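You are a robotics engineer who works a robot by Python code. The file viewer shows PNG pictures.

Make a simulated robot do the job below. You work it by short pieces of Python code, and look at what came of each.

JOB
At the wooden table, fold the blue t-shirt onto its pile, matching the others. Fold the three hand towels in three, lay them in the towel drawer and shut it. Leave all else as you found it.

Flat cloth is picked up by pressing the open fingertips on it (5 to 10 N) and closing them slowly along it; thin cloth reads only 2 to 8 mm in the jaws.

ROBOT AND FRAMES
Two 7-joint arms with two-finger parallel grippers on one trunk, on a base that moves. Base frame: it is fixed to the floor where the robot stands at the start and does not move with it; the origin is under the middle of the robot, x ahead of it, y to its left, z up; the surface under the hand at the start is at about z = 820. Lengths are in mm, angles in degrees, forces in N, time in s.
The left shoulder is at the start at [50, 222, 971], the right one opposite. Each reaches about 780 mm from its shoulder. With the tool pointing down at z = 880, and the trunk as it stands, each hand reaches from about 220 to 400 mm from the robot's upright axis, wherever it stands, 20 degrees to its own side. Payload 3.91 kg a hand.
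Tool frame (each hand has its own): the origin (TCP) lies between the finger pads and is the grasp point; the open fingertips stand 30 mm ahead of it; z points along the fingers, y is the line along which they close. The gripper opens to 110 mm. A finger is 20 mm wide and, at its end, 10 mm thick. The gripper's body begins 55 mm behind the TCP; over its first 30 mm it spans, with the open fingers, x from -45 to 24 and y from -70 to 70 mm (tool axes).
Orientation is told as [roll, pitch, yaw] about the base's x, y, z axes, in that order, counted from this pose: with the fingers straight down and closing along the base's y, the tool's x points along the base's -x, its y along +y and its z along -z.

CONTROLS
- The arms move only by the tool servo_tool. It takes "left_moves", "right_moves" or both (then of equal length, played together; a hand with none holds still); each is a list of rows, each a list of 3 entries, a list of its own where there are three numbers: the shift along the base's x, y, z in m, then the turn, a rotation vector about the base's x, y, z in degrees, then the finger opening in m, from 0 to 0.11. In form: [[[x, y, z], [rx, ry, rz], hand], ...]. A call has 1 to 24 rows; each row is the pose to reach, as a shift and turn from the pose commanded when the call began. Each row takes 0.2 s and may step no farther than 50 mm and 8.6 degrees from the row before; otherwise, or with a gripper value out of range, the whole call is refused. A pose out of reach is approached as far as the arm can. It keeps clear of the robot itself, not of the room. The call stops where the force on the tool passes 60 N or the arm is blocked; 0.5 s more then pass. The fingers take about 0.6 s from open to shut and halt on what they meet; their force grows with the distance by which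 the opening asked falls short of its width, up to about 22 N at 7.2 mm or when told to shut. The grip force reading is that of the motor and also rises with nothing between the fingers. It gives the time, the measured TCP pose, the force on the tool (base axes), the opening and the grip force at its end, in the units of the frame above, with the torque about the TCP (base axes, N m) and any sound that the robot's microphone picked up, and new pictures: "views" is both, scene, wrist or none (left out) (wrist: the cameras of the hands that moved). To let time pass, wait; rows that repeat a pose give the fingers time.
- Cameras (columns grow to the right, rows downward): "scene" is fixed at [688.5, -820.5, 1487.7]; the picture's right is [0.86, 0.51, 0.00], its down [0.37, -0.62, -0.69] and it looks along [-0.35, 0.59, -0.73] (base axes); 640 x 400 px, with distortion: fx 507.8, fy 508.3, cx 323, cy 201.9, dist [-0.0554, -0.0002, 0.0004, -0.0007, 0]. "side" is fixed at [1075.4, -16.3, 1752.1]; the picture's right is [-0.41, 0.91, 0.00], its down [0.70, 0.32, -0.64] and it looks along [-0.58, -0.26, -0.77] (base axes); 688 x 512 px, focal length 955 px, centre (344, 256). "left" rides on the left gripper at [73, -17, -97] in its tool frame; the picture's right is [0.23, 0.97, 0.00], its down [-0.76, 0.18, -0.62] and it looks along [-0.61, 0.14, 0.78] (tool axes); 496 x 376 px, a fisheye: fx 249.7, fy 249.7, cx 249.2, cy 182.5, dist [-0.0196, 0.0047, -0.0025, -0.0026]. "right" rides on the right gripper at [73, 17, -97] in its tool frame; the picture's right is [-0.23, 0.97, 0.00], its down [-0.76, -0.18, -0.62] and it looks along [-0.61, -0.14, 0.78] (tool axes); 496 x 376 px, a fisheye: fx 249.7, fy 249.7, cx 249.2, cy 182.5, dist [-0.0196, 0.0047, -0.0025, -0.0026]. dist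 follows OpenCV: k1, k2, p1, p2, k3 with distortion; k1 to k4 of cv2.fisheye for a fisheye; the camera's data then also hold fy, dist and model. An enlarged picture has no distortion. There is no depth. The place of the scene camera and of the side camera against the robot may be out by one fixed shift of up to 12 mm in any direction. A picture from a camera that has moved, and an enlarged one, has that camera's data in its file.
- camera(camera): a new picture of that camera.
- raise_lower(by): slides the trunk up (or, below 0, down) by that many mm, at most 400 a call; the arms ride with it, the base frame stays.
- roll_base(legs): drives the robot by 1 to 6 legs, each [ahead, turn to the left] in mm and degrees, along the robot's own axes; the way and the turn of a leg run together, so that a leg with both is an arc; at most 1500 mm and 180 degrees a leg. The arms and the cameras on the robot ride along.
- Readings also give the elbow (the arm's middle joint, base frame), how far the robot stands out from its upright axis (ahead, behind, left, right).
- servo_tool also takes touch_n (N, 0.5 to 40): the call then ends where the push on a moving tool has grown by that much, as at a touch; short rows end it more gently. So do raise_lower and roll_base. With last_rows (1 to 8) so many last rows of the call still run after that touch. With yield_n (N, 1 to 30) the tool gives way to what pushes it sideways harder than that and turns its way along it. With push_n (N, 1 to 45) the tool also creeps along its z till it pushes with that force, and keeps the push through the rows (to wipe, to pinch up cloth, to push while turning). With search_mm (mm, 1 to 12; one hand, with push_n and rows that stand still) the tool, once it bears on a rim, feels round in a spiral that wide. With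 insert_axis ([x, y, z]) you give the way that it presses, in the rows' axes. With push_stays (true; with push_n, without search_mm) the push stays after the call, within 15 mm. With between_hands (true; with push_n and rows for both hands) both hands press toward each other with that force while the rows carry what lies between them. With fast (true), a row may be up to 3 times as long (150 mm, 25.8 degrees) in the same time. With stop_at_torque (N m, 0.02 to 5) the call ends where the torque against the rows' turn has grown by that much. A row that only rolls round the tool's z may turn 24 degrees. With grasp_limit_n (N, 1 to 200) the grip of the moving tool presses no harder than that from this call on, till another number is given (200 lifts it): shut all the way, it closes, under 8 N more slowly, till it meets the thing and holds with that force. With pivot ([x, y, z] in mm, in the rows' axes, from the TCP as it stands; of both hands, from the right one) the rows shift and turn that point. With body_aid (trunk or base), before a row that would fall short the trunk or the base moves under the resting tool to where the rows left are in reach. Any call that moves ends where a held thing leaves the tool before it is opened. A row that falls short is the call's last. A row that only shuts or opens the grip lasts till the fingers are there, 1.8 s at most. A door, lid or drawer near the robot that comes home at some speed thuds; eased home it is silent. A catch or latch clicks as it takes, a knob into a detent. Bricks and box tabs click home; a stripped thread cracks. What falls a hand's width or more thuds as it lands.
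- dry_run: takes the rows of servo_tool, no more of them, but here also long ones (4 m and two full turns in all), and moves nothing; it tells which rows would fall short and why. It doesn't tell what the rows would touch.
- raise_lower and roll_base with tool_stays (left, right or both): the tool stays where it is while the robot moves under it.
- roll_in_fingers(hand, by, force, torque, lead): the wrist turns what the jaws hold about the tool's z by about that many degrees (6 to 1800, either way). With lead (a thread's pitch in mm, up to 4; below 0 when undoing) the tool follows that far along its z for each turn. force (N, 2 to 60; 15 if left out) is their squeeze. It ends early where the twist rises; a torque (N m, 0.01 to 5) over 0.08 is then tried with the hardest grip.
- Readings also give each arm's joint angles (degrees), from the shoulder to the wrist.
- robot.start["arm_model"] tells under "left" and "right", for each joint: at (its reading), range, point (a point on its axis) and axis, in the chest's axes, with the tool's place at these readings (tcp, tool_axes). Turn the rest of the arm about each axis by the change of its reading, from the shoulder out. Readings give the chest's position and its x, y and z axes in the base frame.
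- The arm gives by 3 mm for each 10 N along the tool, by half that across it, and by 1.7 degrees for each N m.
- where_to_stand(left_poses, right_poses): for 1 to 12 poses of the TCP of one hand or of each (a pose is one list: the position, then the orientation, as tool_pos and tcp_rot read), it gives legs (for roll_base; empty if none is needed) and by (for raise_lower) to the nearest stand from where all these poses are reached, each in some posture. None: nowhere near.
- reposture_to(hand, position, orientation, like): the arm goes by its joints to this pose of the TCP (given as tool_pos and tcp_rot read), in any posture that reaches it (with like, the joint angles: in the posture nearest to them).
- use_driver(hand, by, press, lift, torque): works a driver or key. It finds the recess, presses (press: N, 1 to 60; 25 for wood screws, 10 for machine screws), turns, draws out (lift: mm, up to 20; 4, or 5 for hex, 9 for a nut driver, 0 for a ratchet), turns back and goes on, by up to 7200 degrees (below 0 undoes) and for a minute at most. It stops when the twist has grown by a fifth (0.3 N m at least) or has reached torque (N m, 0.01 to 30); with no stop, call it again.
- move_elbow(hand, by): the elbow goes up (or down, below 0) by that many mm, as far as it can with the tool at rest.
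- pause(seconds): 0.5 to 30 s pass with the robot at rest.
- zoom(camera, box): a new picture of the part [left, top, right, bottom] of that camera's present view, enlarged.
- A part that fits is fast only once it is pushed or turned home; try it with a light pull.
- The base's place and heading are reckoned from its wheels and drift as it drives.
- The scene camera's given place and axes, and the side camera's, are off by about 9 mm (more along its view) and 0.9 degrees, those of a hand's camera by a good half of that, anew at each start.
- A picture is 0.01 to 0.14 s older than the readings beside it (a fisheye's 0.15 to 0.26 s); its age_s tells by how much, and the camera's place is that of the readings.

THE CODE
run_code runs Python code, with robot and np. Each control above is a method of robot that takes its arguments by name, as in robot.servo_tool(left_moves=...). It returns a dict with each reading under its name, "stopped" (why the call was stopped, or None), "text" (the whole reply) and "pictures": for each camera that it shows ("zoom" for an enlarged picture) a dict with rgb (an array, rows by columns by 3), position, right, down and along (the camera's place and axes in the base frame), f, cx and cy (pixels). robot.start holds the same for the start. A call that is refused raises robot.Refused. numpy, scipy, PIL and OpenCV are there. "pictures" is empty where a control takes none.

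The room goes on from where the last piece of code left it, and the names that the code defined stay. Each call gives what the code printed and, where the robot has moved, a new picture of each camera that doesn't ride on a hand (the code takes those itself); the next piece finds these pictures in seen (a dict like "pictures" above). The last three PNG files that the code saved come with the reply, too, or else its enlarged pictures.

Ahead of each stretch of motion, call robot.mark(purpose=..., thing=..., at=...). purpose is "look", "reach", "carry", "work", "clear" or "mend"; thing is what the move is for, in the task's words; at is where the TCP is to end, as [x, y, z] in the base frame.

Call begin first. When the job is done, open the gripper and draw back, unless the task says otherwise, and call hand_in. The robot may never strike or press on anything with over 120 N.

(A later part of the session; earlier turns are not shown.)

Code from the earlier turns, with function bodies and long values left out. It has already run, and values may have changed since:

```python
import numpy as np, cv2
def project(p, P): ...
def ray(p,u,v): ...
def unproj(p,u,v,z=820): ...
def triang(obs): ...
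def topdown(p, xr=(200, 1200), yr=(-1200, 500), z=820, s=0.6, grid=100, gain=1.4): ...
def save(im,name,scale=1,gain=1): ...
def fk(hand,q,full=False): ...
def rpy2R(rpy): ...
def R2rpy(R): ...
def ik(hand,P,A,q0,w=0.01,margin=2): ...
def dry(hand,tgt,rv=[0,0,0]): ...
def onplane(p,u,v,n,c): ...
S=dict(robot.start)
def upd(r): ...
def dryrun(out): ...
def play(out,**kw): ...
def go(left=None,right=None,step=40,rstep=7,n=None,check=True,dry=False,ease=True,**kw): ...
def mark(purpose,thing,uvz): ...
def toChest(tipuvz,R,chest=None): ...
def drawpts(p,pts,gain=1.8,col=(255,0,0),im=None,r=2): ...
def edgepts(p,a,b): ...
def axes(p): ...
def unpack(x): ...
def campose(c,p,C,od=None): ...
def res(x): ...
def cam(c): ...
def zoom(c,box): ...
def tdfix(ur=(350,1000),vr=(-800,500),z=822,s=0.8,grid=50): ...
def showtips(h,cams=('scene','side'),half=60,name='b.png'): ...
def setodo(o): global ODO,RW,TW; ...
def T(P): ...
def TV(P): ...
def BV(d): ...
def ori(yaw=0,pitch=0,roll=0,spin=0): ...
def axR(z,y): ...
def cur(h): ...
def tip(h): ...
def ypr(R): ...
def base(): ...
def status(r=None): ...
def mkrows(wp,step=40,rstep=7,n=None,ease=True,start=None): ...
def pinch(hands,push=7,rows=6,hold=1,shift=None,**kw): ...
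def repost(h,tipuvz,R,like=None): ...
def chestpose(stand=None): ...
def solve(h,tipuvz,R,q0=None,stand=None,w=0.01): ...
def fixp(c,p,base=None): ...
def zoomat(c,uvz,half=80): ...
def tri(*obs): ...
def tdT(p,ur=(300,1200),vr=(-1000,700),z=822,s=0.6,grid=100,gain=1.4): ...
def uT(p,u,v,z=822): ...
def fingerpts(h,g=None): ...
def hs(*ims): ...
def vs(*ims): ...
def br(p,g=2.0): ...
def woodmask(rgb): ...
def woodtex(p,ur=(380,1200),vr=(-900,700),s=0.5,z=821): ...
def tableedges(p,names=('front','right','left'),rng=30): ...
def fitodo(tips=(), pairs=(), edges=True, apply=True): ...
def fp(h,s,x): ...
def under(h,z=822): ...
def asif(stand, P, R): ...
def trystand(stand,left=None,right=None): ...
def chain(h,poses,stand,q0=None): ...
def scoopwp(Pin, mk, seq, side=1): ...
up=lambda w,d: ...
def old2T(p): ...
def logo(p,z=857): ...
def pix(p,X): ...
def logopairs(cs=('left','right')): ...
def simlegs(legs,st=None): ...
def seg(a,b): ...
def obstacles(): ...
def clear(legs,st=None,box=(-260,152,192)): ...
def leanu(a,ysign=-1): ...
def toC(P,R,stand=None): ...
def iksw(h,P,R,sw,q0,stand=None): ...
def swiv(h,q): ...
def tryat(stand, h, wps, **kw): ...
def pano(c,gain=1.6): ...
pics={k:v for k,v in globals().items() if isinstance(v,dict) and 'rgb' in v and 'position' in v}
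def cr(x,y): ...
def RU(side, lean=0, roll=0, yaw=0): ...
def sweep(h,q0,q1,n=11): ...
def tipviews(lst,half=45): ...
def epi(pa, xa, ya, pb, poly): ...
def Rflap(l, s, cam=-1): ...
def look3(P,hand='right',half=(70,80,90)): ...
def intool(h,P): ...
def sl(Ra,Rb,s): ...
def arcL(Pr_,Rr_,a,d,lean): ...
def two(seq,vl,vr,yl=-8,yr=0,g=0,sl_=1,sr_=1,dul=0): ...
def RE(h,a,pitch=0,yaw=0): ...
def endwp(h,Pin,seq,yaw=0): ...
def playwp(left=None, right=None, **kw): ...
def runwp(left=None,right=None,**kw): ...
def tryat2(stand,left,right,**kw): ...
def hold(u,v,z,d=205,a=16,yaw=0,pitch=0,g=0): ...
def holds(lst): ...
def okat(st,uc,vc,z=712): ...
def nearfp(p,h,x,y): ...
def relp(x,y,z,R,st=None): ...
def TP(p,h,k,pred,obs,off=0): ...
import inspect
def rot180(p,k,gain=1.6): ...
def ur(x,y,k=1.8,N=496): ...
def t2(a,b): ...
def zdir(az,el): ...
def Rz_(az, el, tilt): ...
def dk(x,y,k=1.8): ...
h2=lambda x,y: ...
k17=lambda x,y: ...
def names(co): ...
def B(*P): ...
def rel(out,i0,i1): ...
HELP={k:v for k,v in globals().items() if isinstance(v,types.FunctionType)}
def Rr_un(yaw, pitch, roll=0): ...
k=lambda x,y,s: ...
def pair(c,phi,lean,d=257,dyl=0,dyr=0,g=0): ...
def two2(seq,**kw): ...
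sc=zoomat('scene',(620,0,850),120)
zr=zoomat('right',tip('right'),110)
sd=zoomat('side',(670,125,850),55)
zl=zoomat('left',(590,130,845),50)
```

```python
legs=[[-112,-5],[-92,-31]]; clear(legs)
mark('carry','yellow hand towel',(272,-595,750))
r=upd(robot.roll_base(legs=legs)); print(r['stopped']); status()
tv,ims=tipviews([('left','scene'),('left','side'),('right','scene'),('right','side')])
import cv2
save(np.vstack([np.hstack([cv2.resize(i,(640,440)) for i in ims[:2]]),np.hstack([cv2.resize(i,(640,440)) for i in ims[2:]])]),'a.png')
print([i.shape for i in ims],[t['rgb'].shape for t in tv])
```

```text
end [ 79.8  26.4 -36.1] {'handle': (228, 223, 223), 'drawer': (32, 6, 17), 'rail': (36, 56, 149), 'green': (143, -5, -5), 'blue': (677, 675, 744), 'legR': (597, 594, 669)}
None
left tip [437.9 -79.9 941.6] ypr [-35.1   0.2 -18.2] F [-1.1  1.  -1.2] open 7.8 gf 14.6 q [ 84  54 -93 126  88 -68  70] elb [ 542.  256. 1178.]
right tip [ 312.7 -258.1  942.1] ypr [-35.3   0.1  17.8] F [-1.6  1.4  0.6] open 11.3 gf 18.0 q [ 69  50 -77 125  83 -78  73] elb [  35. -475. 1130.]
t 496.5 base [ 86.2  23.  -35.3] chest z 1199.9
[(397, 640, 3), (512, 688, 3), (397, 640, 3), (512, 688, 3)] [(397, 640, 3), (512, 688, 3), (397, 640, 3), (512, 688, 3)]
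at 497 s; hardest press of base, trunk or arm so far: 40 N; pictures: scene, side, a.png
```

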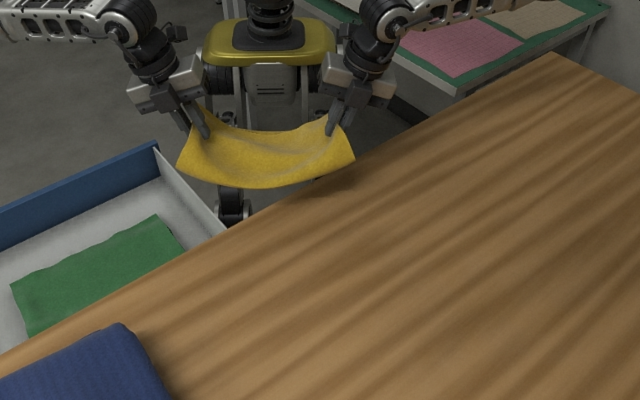

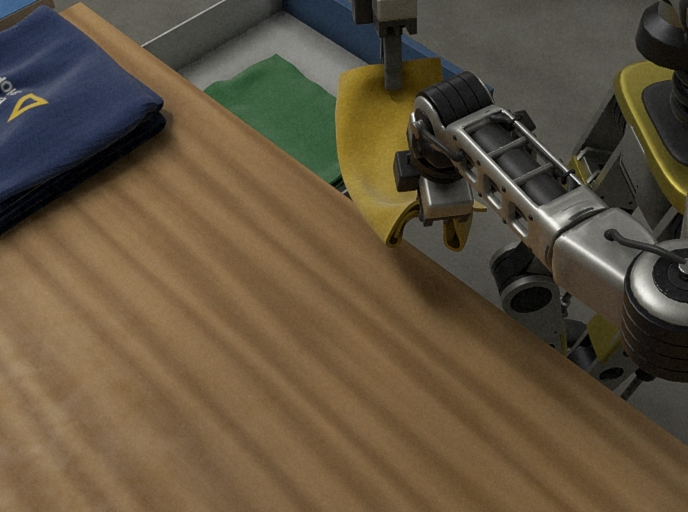

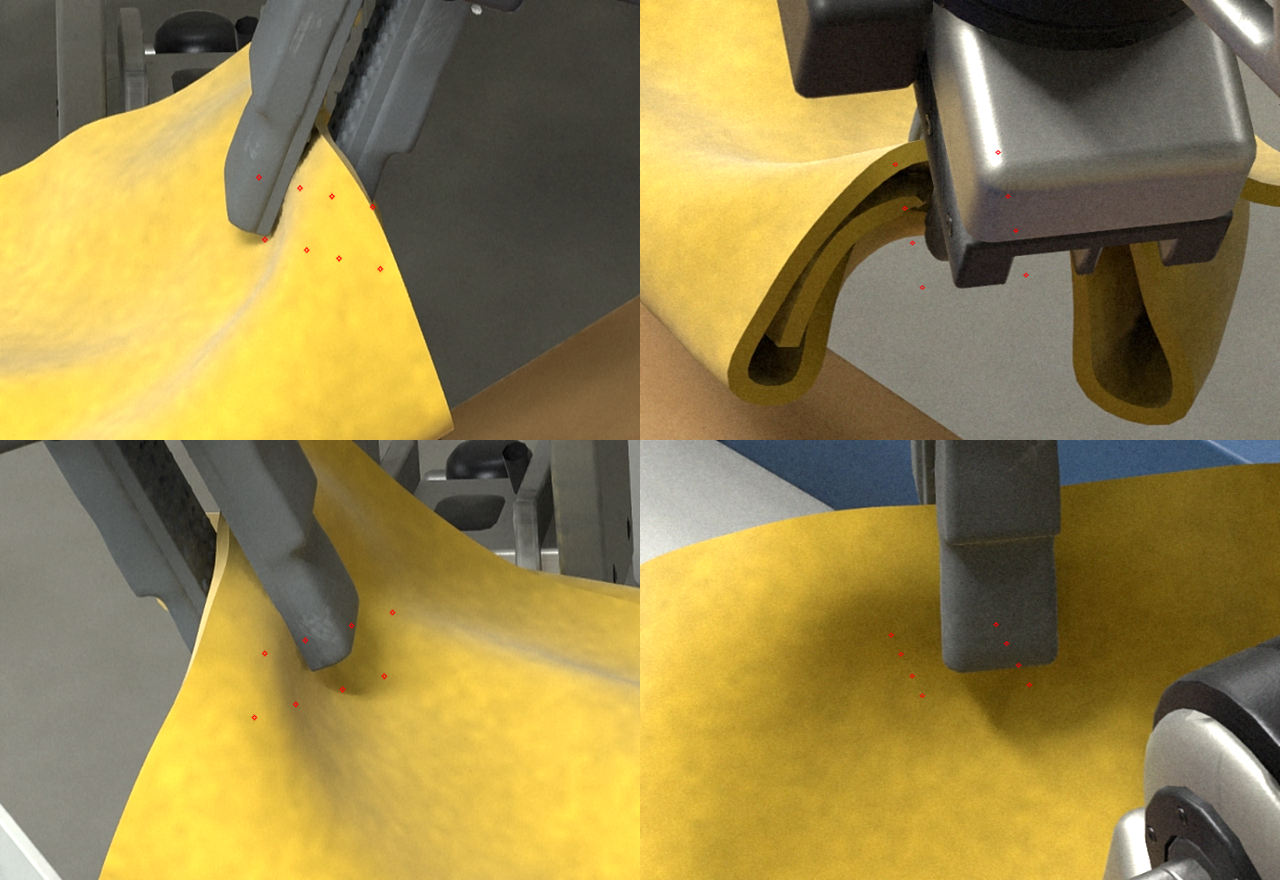

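```python
def TP2(p,h,pred,obs,ox,oy):
    sx=640/p['rgb'].shape[1]; sy=440/p['rgb'].shape[0]
    return (p,nearfp(p,h,(pred[0]-ox)/sx,(pred[1]-oy)/sy),(obs[0]-ox)/sx,(obs[1]-oy)/sy)
HELP['TP2']=TP2
tps=[TP2(tv[0],'left',(307,250),(266,235),0,0),TP2(tv[0],'left',(265,239),(227,223),0,0),
     TP2(tv[2],'right',(342,689),(310,669),0,440),TP2(tv[2],'right',(384,676),(352,657),0,440),
     TP2(tv[3],'right',(922,695),(946,671),640,440),TP2(tv[3],'right',(1030,685),(1056,662),640,440)]
print(fitodo(tips=tps,edges=True)); status()
def tipsheet(lst=(('left','scene'),('left','side'),('right','scene'),('right','side')),name='a.png',half=45):
    tv,ims=tipviews(list(lst),half)
    ims=[cv2.resize(i,(640,440)) for i in ims]
    while len(ims)%2: ims.append(ims[0]*0)
    save(np.vstack([np.hstack(ims[i:i+2]) for i in range(0,len(ims),2)]),name); return tv
HELP['tipsheet']=tipsheet
tv=tipsheet()
```

```text
edges [] corr [-7.8 -1.1 -0.4] rms 0.33
[-7.8 -1.1 -0.4]
left tip [429.5 -83.2 941.6] ypr [-35.5   0.2 -18.2] F [-1.1  1.  -1.2] open 7.8 gf 14.6 q [ 84  54 -93 126  88 -68  70] elb [ 535.  252. 1178.]
right tip [ 303.2 -260.7  942.1] ypr [-35.7   0.1  17.8] F [-1.6  1.5  0.6] open 11.3 gf 18.0 q [ 69  50 -77 125  83 -78  73] elb [  24. -476. 1130.]
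t 496.5 base [ 78.4  21.9 -35.7] chest z 1199.9
at 497 s; hardest press of base, trunk or arm so far: 40 N; pictures: a.png
```

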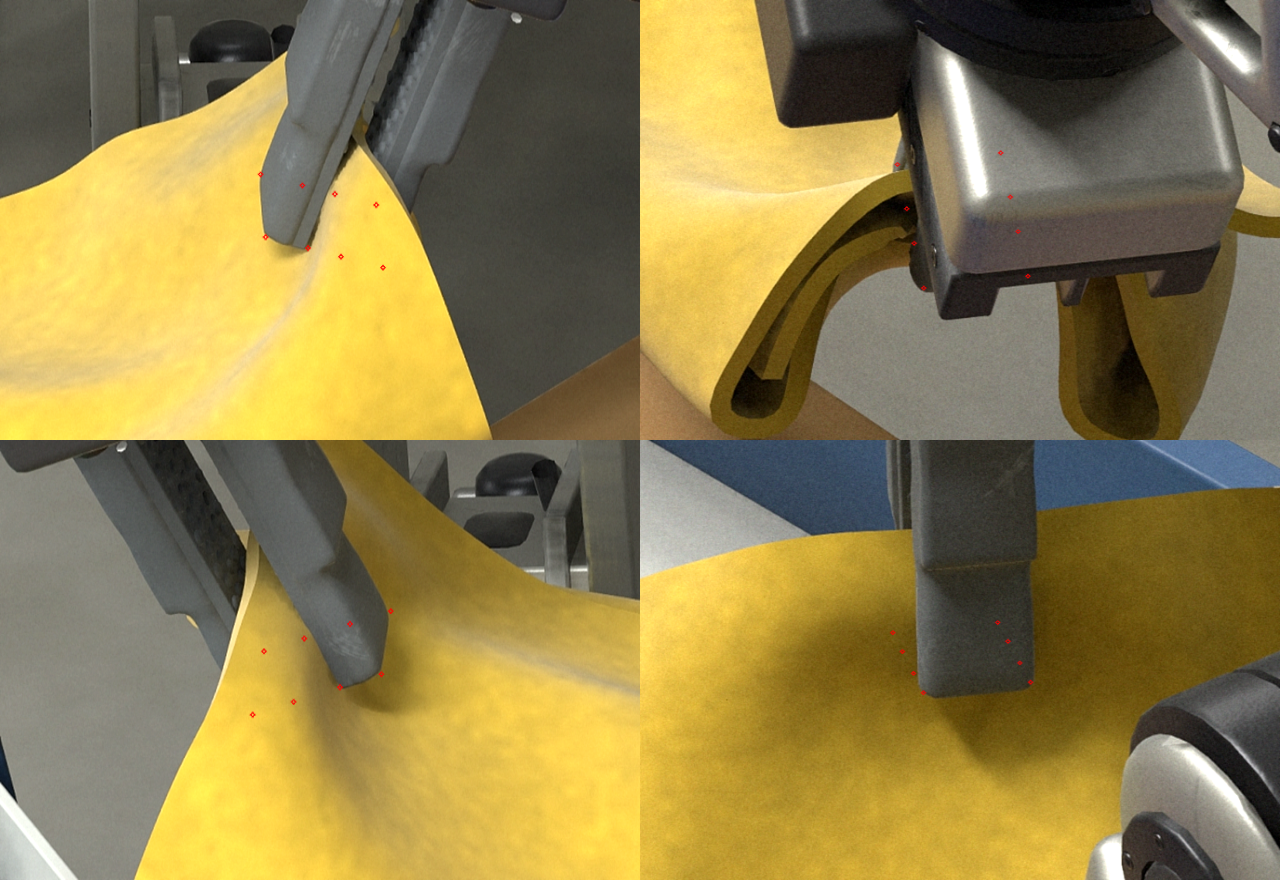

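```python
H=holds([(320,-335,937,218,17,-17),(272,-483,935,218,15,0)])
go(**H,dry=True)
mark('carry','yellow hand towel',(274,-604,730))
go(**H,step=30); status()
upd(robot.raise_lower(by=-140)); status()
sd=zoomat('side',(272,-485,730),130); sc=zoomat('scene',(272,-485,730),110)
save(sd['rgb'],'a.png',1.6,2); save(sc['rgb'],'b.png',1.8,1.7)
```

```text
10 rows: every row is in reach
left tip [ 270.8 -374.3  935.1] ypr [ -0.3  -0.2 -15.1] F [-1.4  1.1 -0.6] open 7.8 gf 14.9 q [ 82 -15 -92  73  74 -75 126] elb [ 418.  -69. 1162.]
right tip [ 272.5 -591.9  934.7] ypr [-0.3  0.1 14.9] F [-2.8  0.5  1.4] open 10.9 gf 17.9 q [ 77  48 -74  52  92 -97 -31] elb [  40. -478. 1155.]
t 500.3 base [ 78.2  21.9 -35.8] chest z 1199.6
left tip [ 271.6 -373.8  795.5] ypr [ -0.3  -0.2 -15.2] F [-1.6  0.6 -0.2] open 7.8 gf 15.1 q [ 83 -15 -93  73  75 -75 126] elb [ 418.  -69. 1025.]
right tip [ 272.1 -592.3  796.1] ypr [-0.3  0.  14.8] F [-1.6 -0.7  2.1] open 10.9 gf 17.9 q [ 77  48 -76  52  93 -97 -31] elb [  39. -479. 1019.]
t 503.2 base [ 78.2  21.9 -35.8] chest z 1061.0
at 504 s; hardest press of base, trunk or arm so far: 40 N; pictures: scene, side, a.png, b.png
```

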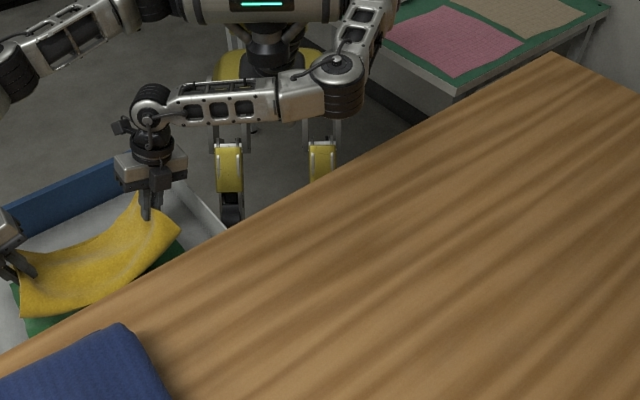

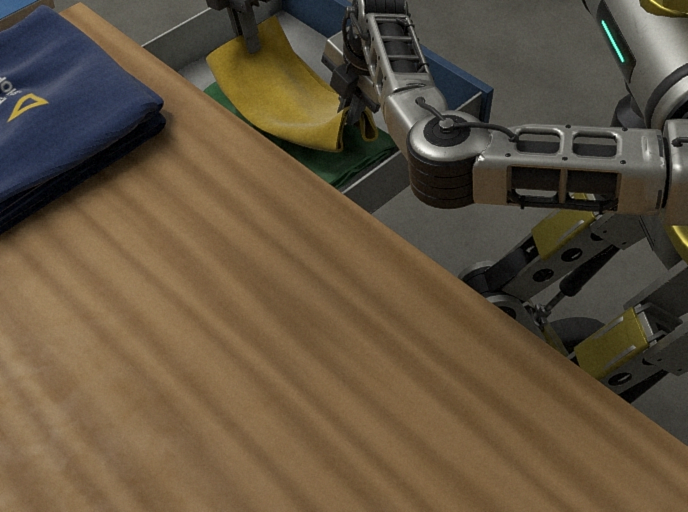

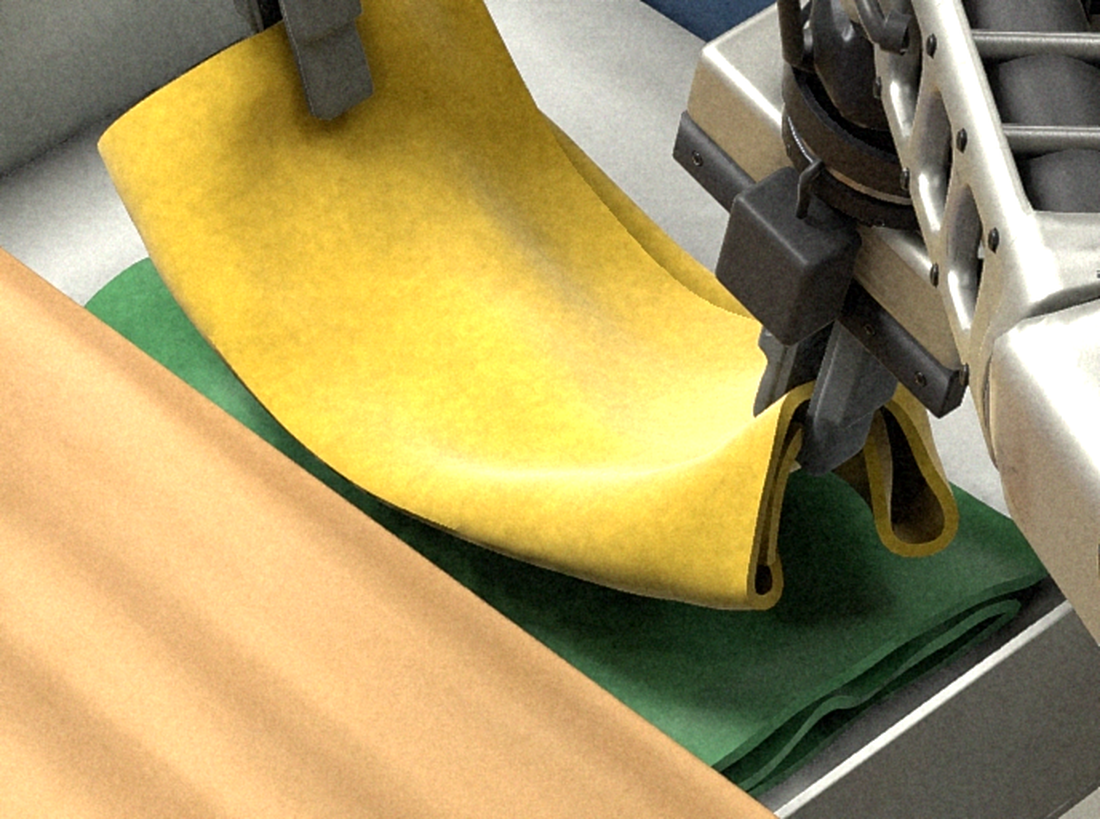

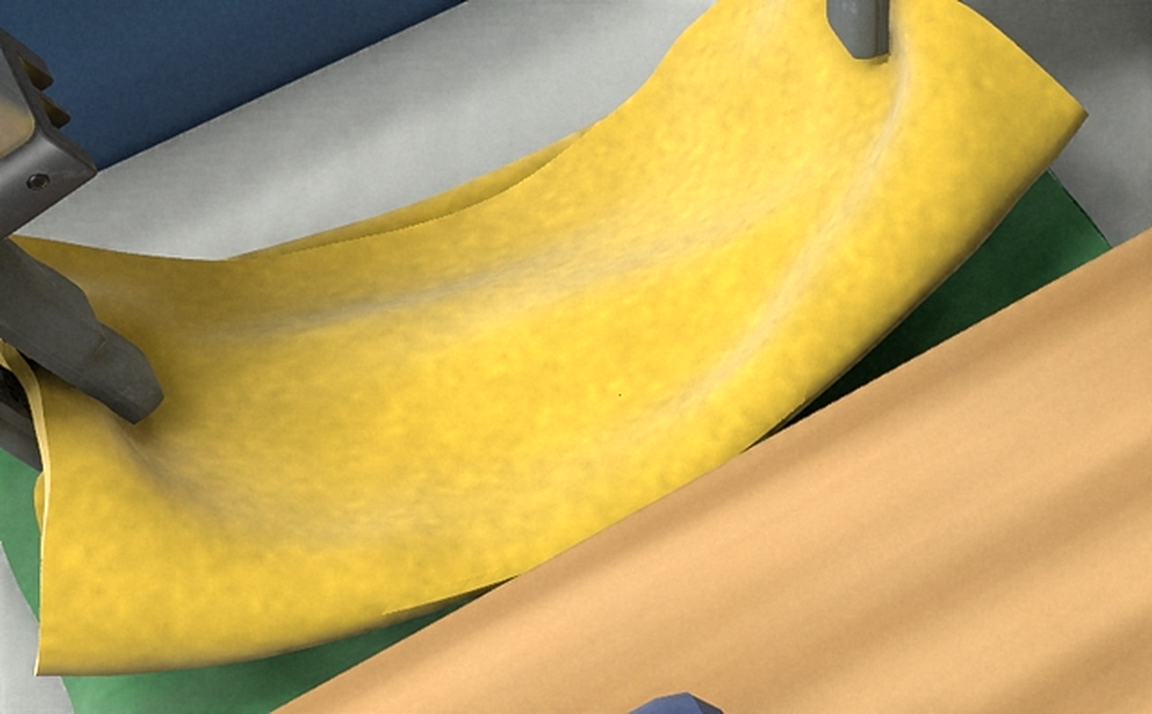

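```python
H=holds([(273,-486,772,222,13),(274,-487,747,231,10),(274,-487,731,238,8)])
go(**H,step=16); status()
mark('clear','yellow hand towel',(274,-626,815))
H=holds([dict(u=274,v=-487,z=732,d=244,a=7,g=18),dict(u=274,v=-487,z=733,d=252,a=6,g=30),dict(u=274,v=-487,z=736,d=262,a=5,g=42),dict(u=274,v=-487,z=742,d=272,a=5,g=52),dict(u=274,v=-487,z=762,d=276,a=5,g=56),dict(u=274,v=-487,z=795,d=278,a=5,g=58),dict(u=274,v=-487,z=815,d=278,a=5,g=58)])
runwp(**H); status()
sd=zoomat('side',(272,-485,730),130); sc=zoomat('scene',(272,-485,730),110)
pl=cam('left'); pr=cam('right')
save(sd['rgb'],'a.png',1.6,2); save(sc['rgb'],'b.png',1.8,1.7); save(np.hstack([pl['rgb'],pr['rgb']]),'c.png',1.5,1.6)
```

```text
left tip [ 273.7 -368.5  730.7] ypr [ 0.1  0.2 -7.9] F [-1.6 -1.1  1.8] open 7.8 gf 14.2 q [ 76 -20 -97  61  75 -75 119] elb [391. -78. 992.]
right tip [ 274.3 -605.6  730.5] ypr [0.1 0.  8.2] F [-1.8  1.1  3. ] open 11.3 gf 18.9 q [ 71  46 -76  52  87 -86 -32] elb [  41. -474.  994.]
t 505.1 base [ 78.2  21.9 -35.8] chest z 1061.1
left tip [ 273.7 -347.7  815.3] ypr [ 0.  0. -5.] F [-1.7  1.4  0.1] open 58.9 gf 0.1 q [ 85 -17 -90  70  83 -86 123] elb [ 411.  -74. 1037.]
right tip [ 273.5 -626.4  814.4] ypr [ 0.  -0.2  4.9] F [-1.9  0.5  1.7] open 56.2 gf 0.1 q [ 80  48 -75  54  84 -94 -31] elb [  36. -480. 1027.]
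t 507.3 base [ 78.2  21.9 -35.8] chest z 1060.2
at 507 s; hardest press of base, trunk or arm so far: 40 N; pictures: scene, side, a.png, b.png, c.png
```

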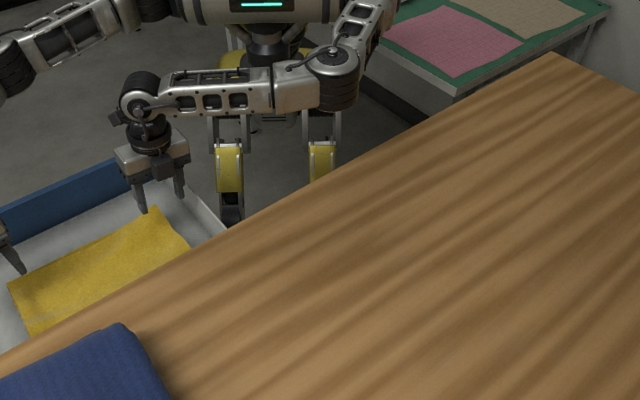

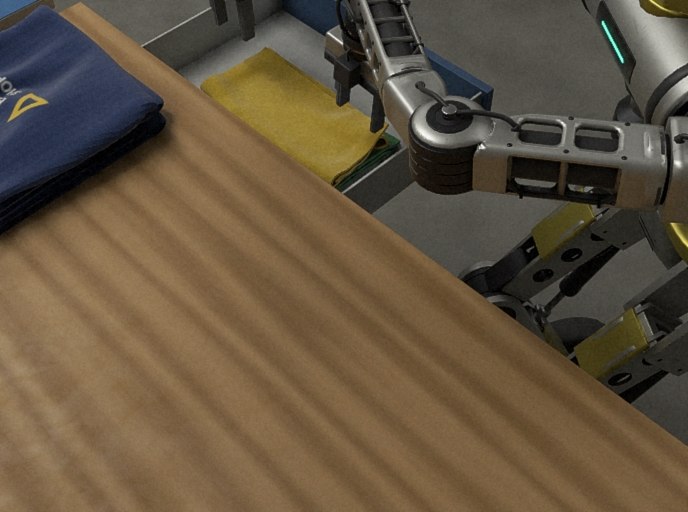

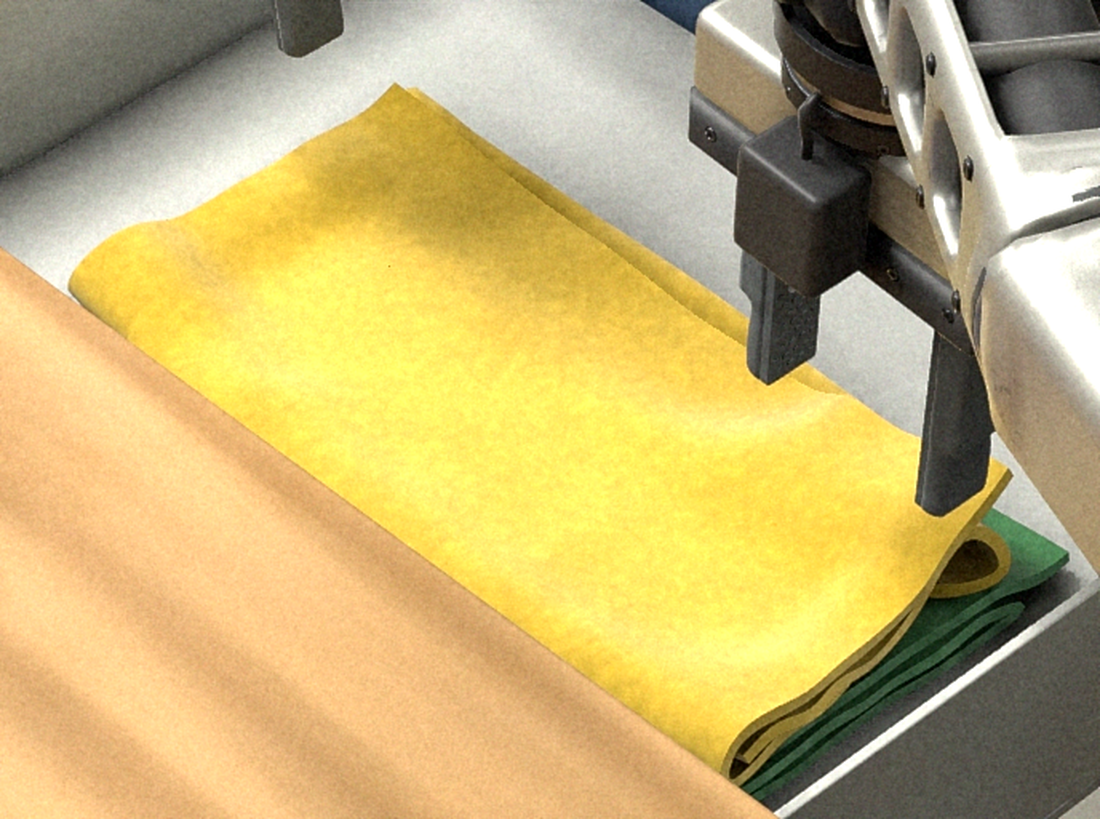

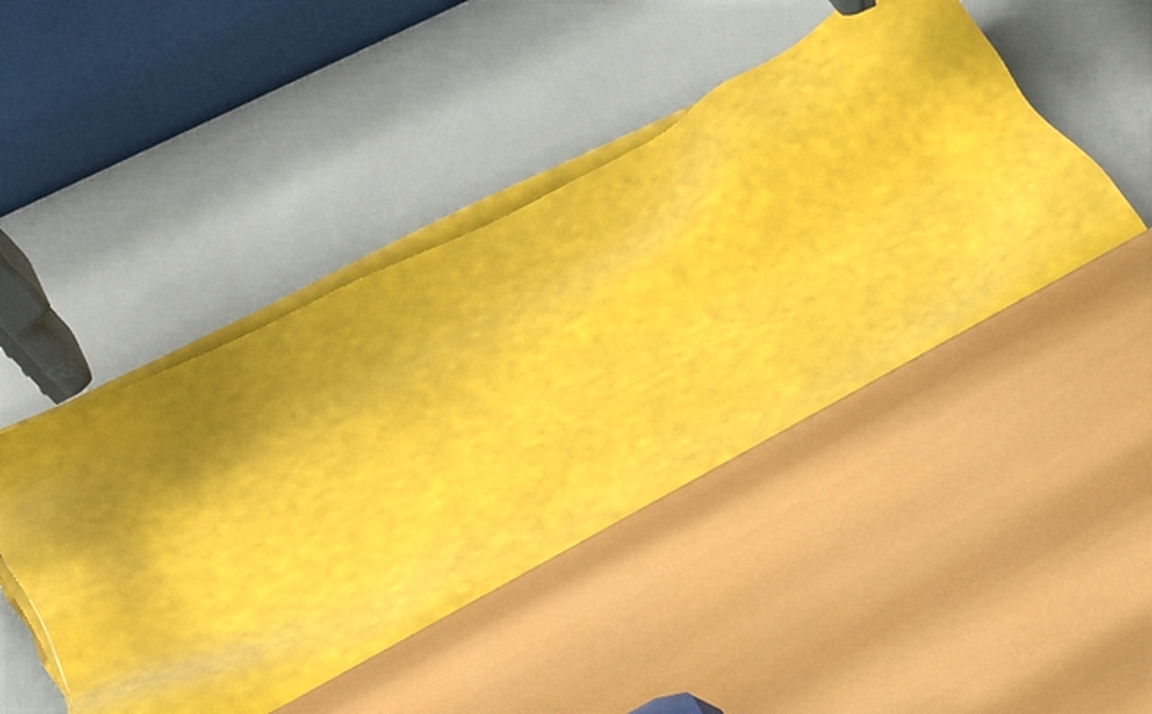

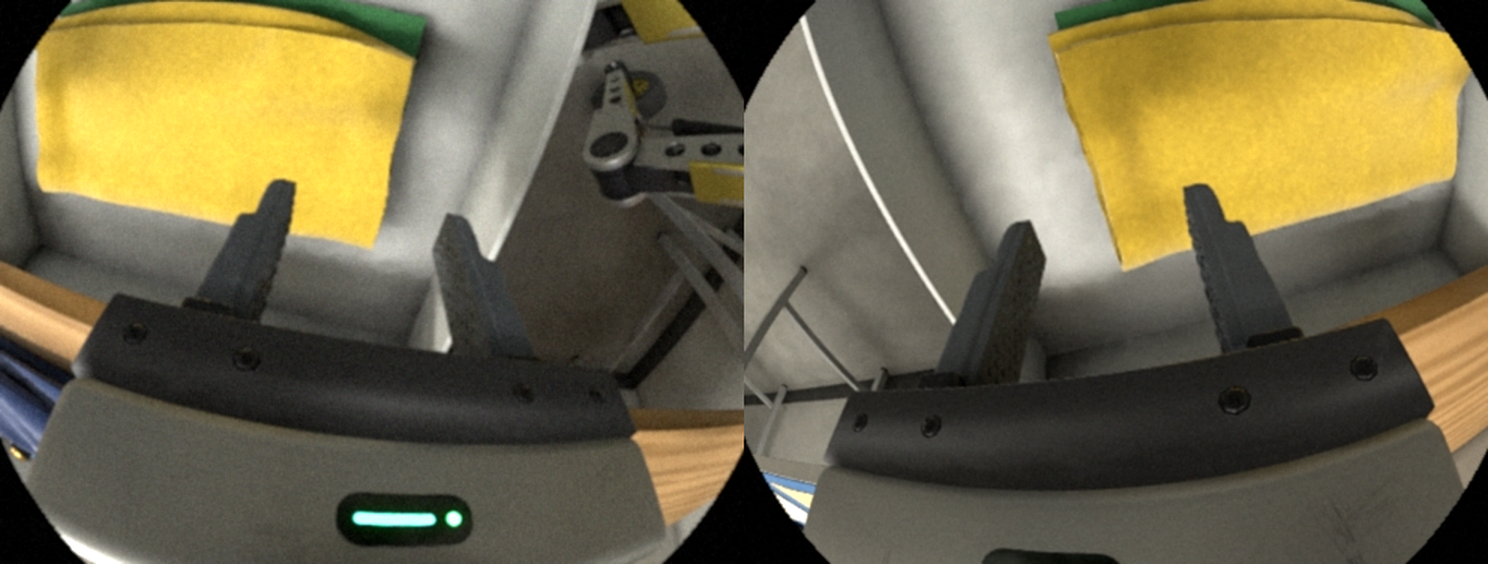

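```python
for k_ in ['pS','pSl','pt','pR','prT','rr','pl0','pr0','pl','pr']:
    p=pics[k_]; print(k_,p['rgb'].shape,np.round(p['position']),np.round(p['along'],2))
save(np.vstack([np.hstack([pics['pS']['rgb'],pics['pSl']['rgb']]),np.hstack([pics['pR']['rgb'],pics['prT']['rgb']])]) if pics['pS']['rgb'].shape==pics['pSl']['rgb'].shape==pics['pR']['rgb'].shape==pics['prT']['rgb'].shape else pics['pS']['rgb'],'a.png',1.6,1.6)
save(pics['pt']['rgb'],'b.png',2,1.6)
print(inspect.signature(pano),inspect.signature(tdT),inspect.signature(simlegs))
```

```text
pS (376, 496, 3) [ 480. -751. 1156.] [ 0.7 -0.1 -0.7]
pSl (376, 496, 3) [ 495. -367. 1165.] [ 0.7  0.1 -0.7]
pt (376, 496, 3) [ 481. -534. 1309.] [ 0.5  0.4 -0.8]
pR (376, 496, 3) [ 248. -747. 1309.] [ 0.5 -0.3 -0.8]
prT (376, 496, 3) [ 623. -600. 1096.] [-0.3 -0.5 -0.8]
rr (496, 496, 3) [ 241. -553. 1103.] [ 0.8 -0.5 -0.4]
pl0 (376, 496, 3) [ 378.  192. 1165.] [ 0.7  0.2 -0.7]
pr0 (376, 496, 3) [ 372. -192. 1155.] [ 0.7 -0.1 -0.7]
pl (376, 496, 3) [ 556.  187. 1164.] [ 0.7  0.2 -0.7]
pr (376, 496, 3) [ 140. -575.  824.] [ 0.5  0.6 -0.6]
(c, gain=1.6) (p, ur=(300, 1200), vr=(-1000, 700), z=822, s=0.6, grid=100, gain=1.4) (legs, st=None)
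at 507 s; hardest press of base, trunk or arm so far: 40 N; pictures: a.png, b.png
```

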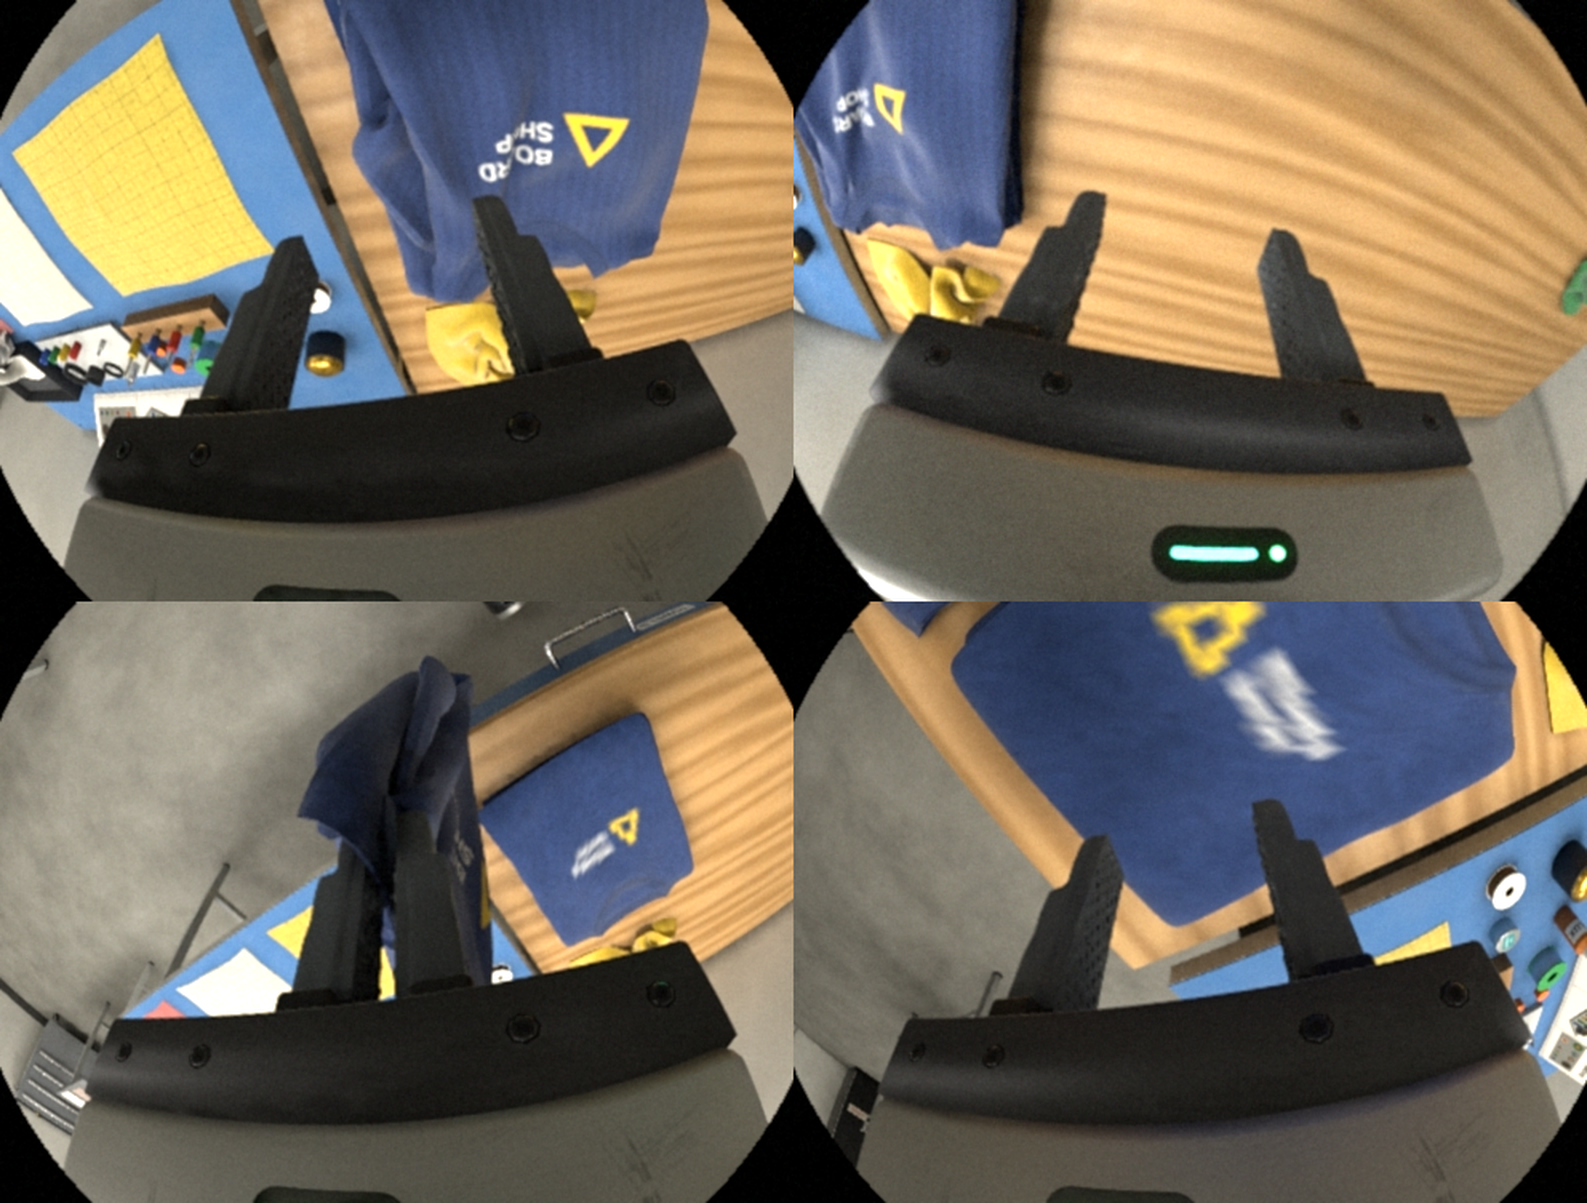

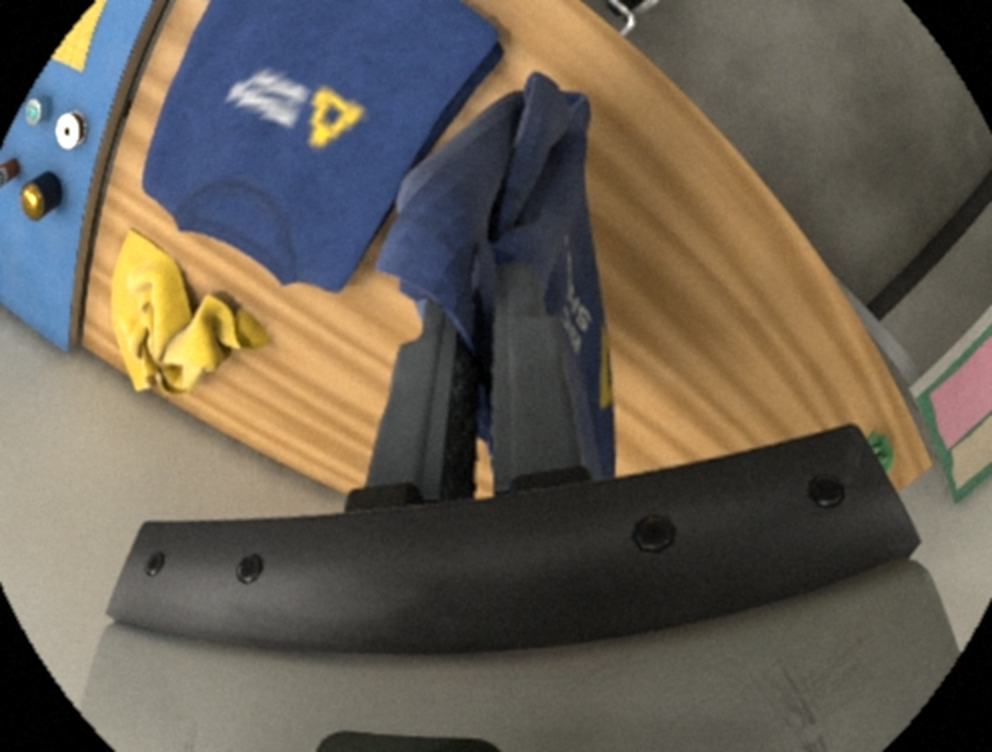

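```python
z1=zoom('scene',[0,0,330,150]); save(z1['rgb'],'a.png',2,2)
print(robot.pause.__doc__ if False else '', S.get('stands out'))
z2=zoom('scene',[330,0,640,150]); save(z2['rgb'],'b.png',2,2)
```

```text
[600.0, 290.0, 290.0, 500.0]
at 507 s; hardest press of base, trunk or arm so far: 40 N; pictures: a.png, b.png
```

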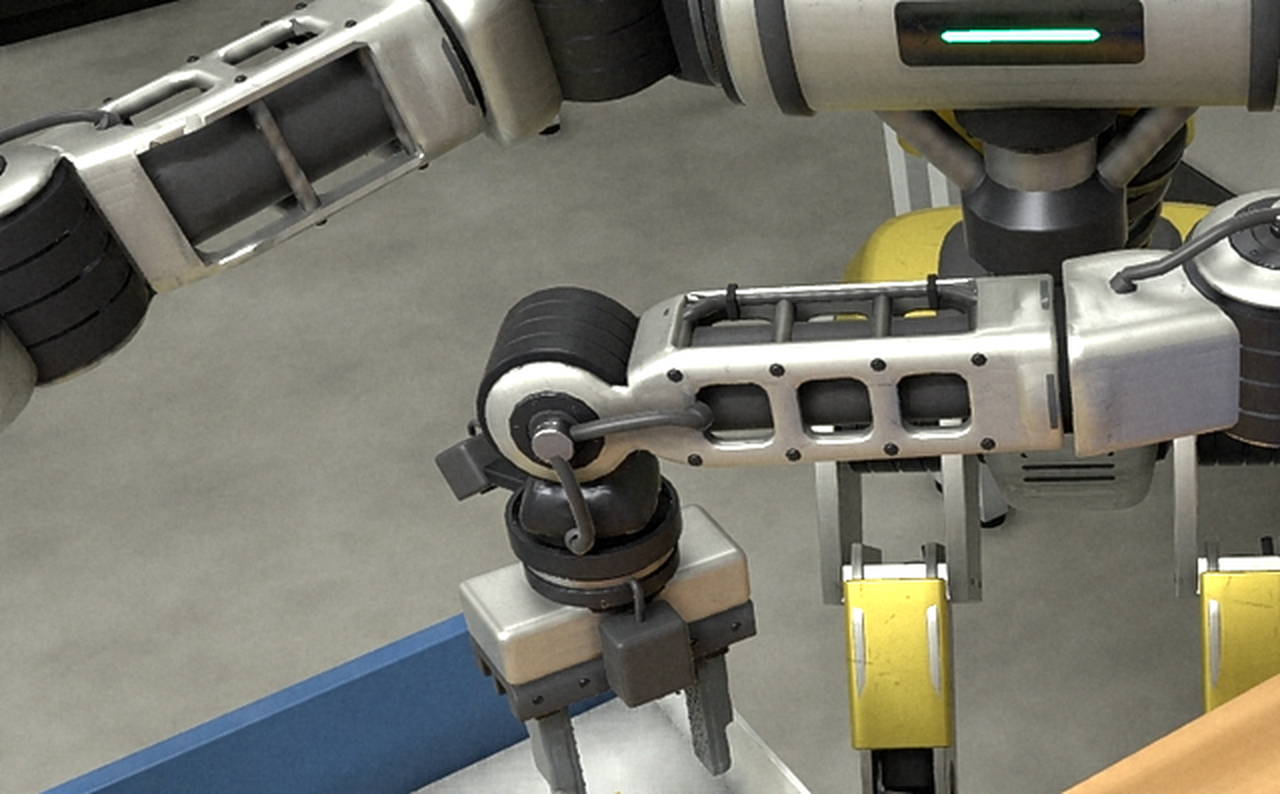

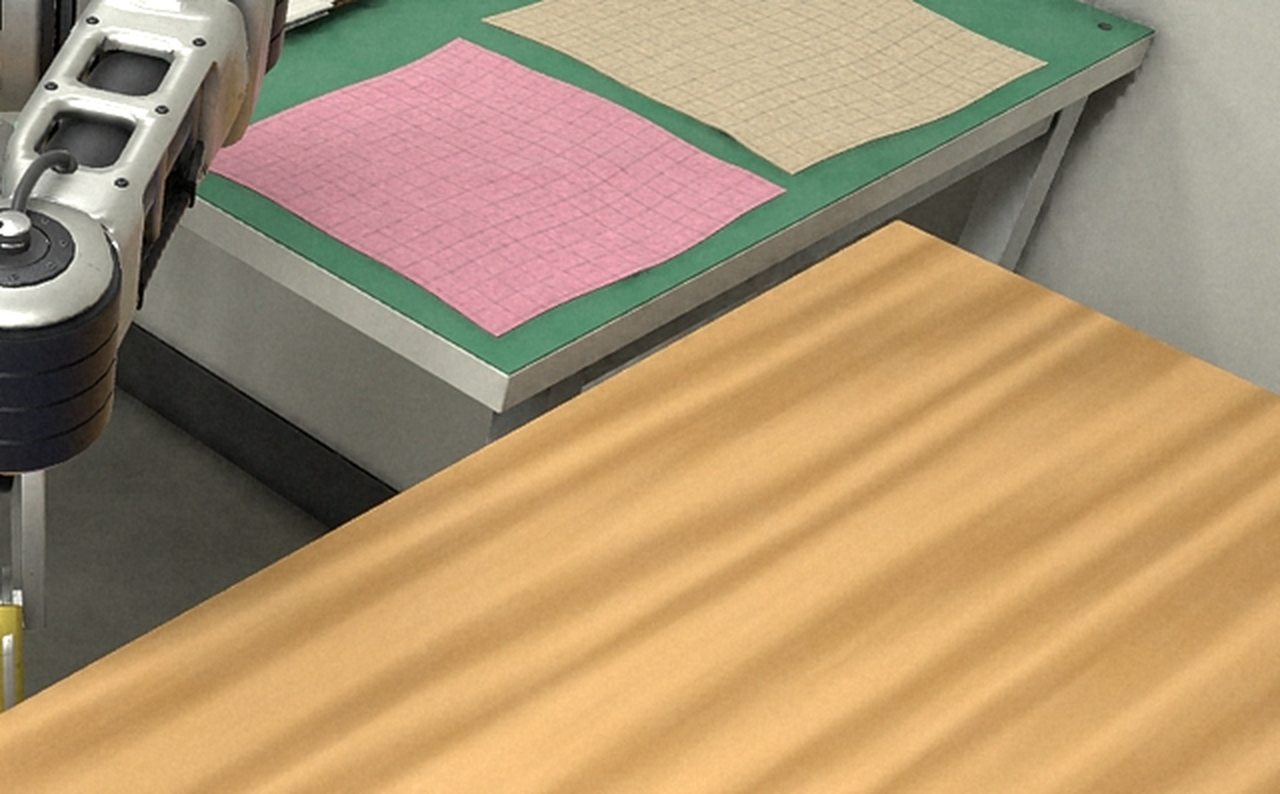

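```python
print('foot1',np.round(uT(z1,*k(992,525,2),0)),'foot2',np.round(uT(z1,*k(550,133,2),0)),'dark',np.round(uT(z1,*k(0,45,2),0)),np.round(uT(z1,*k(190,0,2),0)))
print('wall',np.round(uT(z2,*k(120,385,2),0)),np.round(uT(z2,*k(325,528,2),0)))
for z in (800,820): print('green corner',np.round(uT(z2,*k(508,375,2),z)),np.round(uT(z2,*k(200,197,2),z)),np.round(uT(z2,*k(1152,30,2),z)))
PLt,RLt=relp(400,170,1010,ori(0,-35)); PRt,RRt=relp(400,-190,1010,ori(-10,-35))
print(PLt,PRt,solve('left',PLt,RLt),solve('right',PRt,RRt))
```

```text
foot1 [-691.  392.    0.] foot2 [-1934.   379.     0.] dark [-2764.  -218.    -0.] [-2748.    86.    -0.]
wall [-652. 1012.    0.] [-283. 1009.    0.]
green corner [341. 374. 800.] [ 78. 370. 800.] [ 332. 1113.  800.]
green corner [359. 348. 820.] [103. 344. 820.] [ 349. 1065.  820.]
[ 502.1  -74.  1010. ] [ 291.7 -366.1 1010. ] (array([104.3,  52.2, -73. , 134.1,  81.2, -98.9,  79.2]), np.float64(0.0), np.float64(0.0), array([ 532.3,  244.8, 1114.5])) (array([  92.4,   48.7,  -60. ,  133.9,   76.5, -113. ,   85.7]), np.float64(0.0), np.float64(0.0), array([  34.7, -481.6, 1078.9]))
at 507 s; hardest press of base, trunk or arm so far: 40 N; pictures: none, as the robot has not moved
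```

```python
mark('clear','yellow hand towel',(274,-626,955))
upd(robot.raise_lower(by=140))
PLt,RLt=relp(410,170,1070,ori(0,-35)); PRt,RRt=relp(410,-180,1070,ori(0,-35))
print(solve('left',PLt,RLt),solve('right',PRt,RRt))
go(left=[(PLt,RLt,50)],right=[(PRt,RRt,45)],dry=True)
legs=[[-110,42],[-265,0],[70,-96]]
for n in (1,2,3): clear(legs[:n])
```

```text
(array([100.1,  54.7, -88. , 138.3,  66.7, -88.5,  83.6]), np.float64(0.0), np.float64(0.0), array([ 533.1,  253.5, 1234. ])) (array([  73.7,   53. ,  -59.6,  139. ,   60.9, -102.2,   74.8]), np.float64(0.0), np.float64(0.0), array([   9.2, -481.9, 1155.9]))
11 rows: every row is in reach
end [-25.8  49.3   6.2] {'handle': (219, 229, 289), 'drawer': (12, 20, 100), 'rail': (151, 166, 320), 'green': (-2, 0, 68), 'blue': (740, 743, 807), 'legR': (665, 668, 728)}
end [-289.2   20.6    6.2] {'handle': (219, 255, 308), 'drawer': (12, 41, 194), 'rail': (151, 208, 584), 'green': (-2, 12, 97), 'blue': (740, 754, 909), 'legR': (665, 677, 840)}
end [-242.9  -20.8  -89.8] {'handle': (219, 267, 267), 'drawer': (12, 68, 126), 'rail': (151, 267, 516), 'green': (-2, -2, 85), 'blue': (740, 772, 856), 'legR': (665, 695, 785)}
at 509 s; hardest press of base, trunk or arm so far: 40 N; pictures: scene, side
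```

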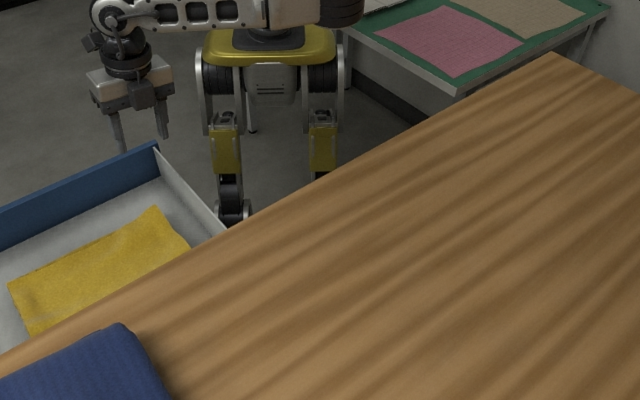

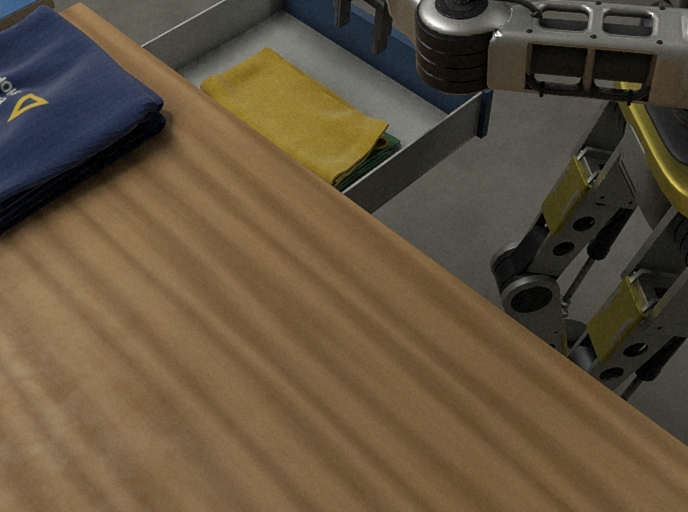

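```python
sc=cam('scene'); print(sc['position'],[np.round(uT(sc,0,y,0)) for y in (20,60,100,150,195)])
PLt,RLt=relp(440,160,1080,ori(0,-42)); PRt,RRt=relp(440,-160,1080,ori(0,-42))
print(solve('left',PLt,RLt),solve('right',PRt,RRt))
go(left=[(PLt,RLt,50)],right=[(PRt,RRt,45)],dry=True)
```

```text
[ 938.1 -516.8 1477.6] [array([-2631.,  -248.,     0.]), array([-2119.,  -373.,     0.]), array([-1709.,  -474.,     0.]), array([-1298.,  -577.,     0.]), array([-998., -653.,    0.])]
(array([102.1,  51.9, -92.2, 136.3,  58.6, -85.8,  85.8]), np.float64(0.0), np.float64(0.0), array([ 535.5,  240.2, 1241.4])) (array([  73.2,   47.7,  -61.4,  136.5,   50.7, -102. ,   74.6]), np.float64(0.0), np.float64(0.0), array([  35.6, -477.5, 1147.9]))
11 rows: every row is in reach
at 509 s; hardest press of base, trunk or arm so far: 40 N; pictures: scene, side
```

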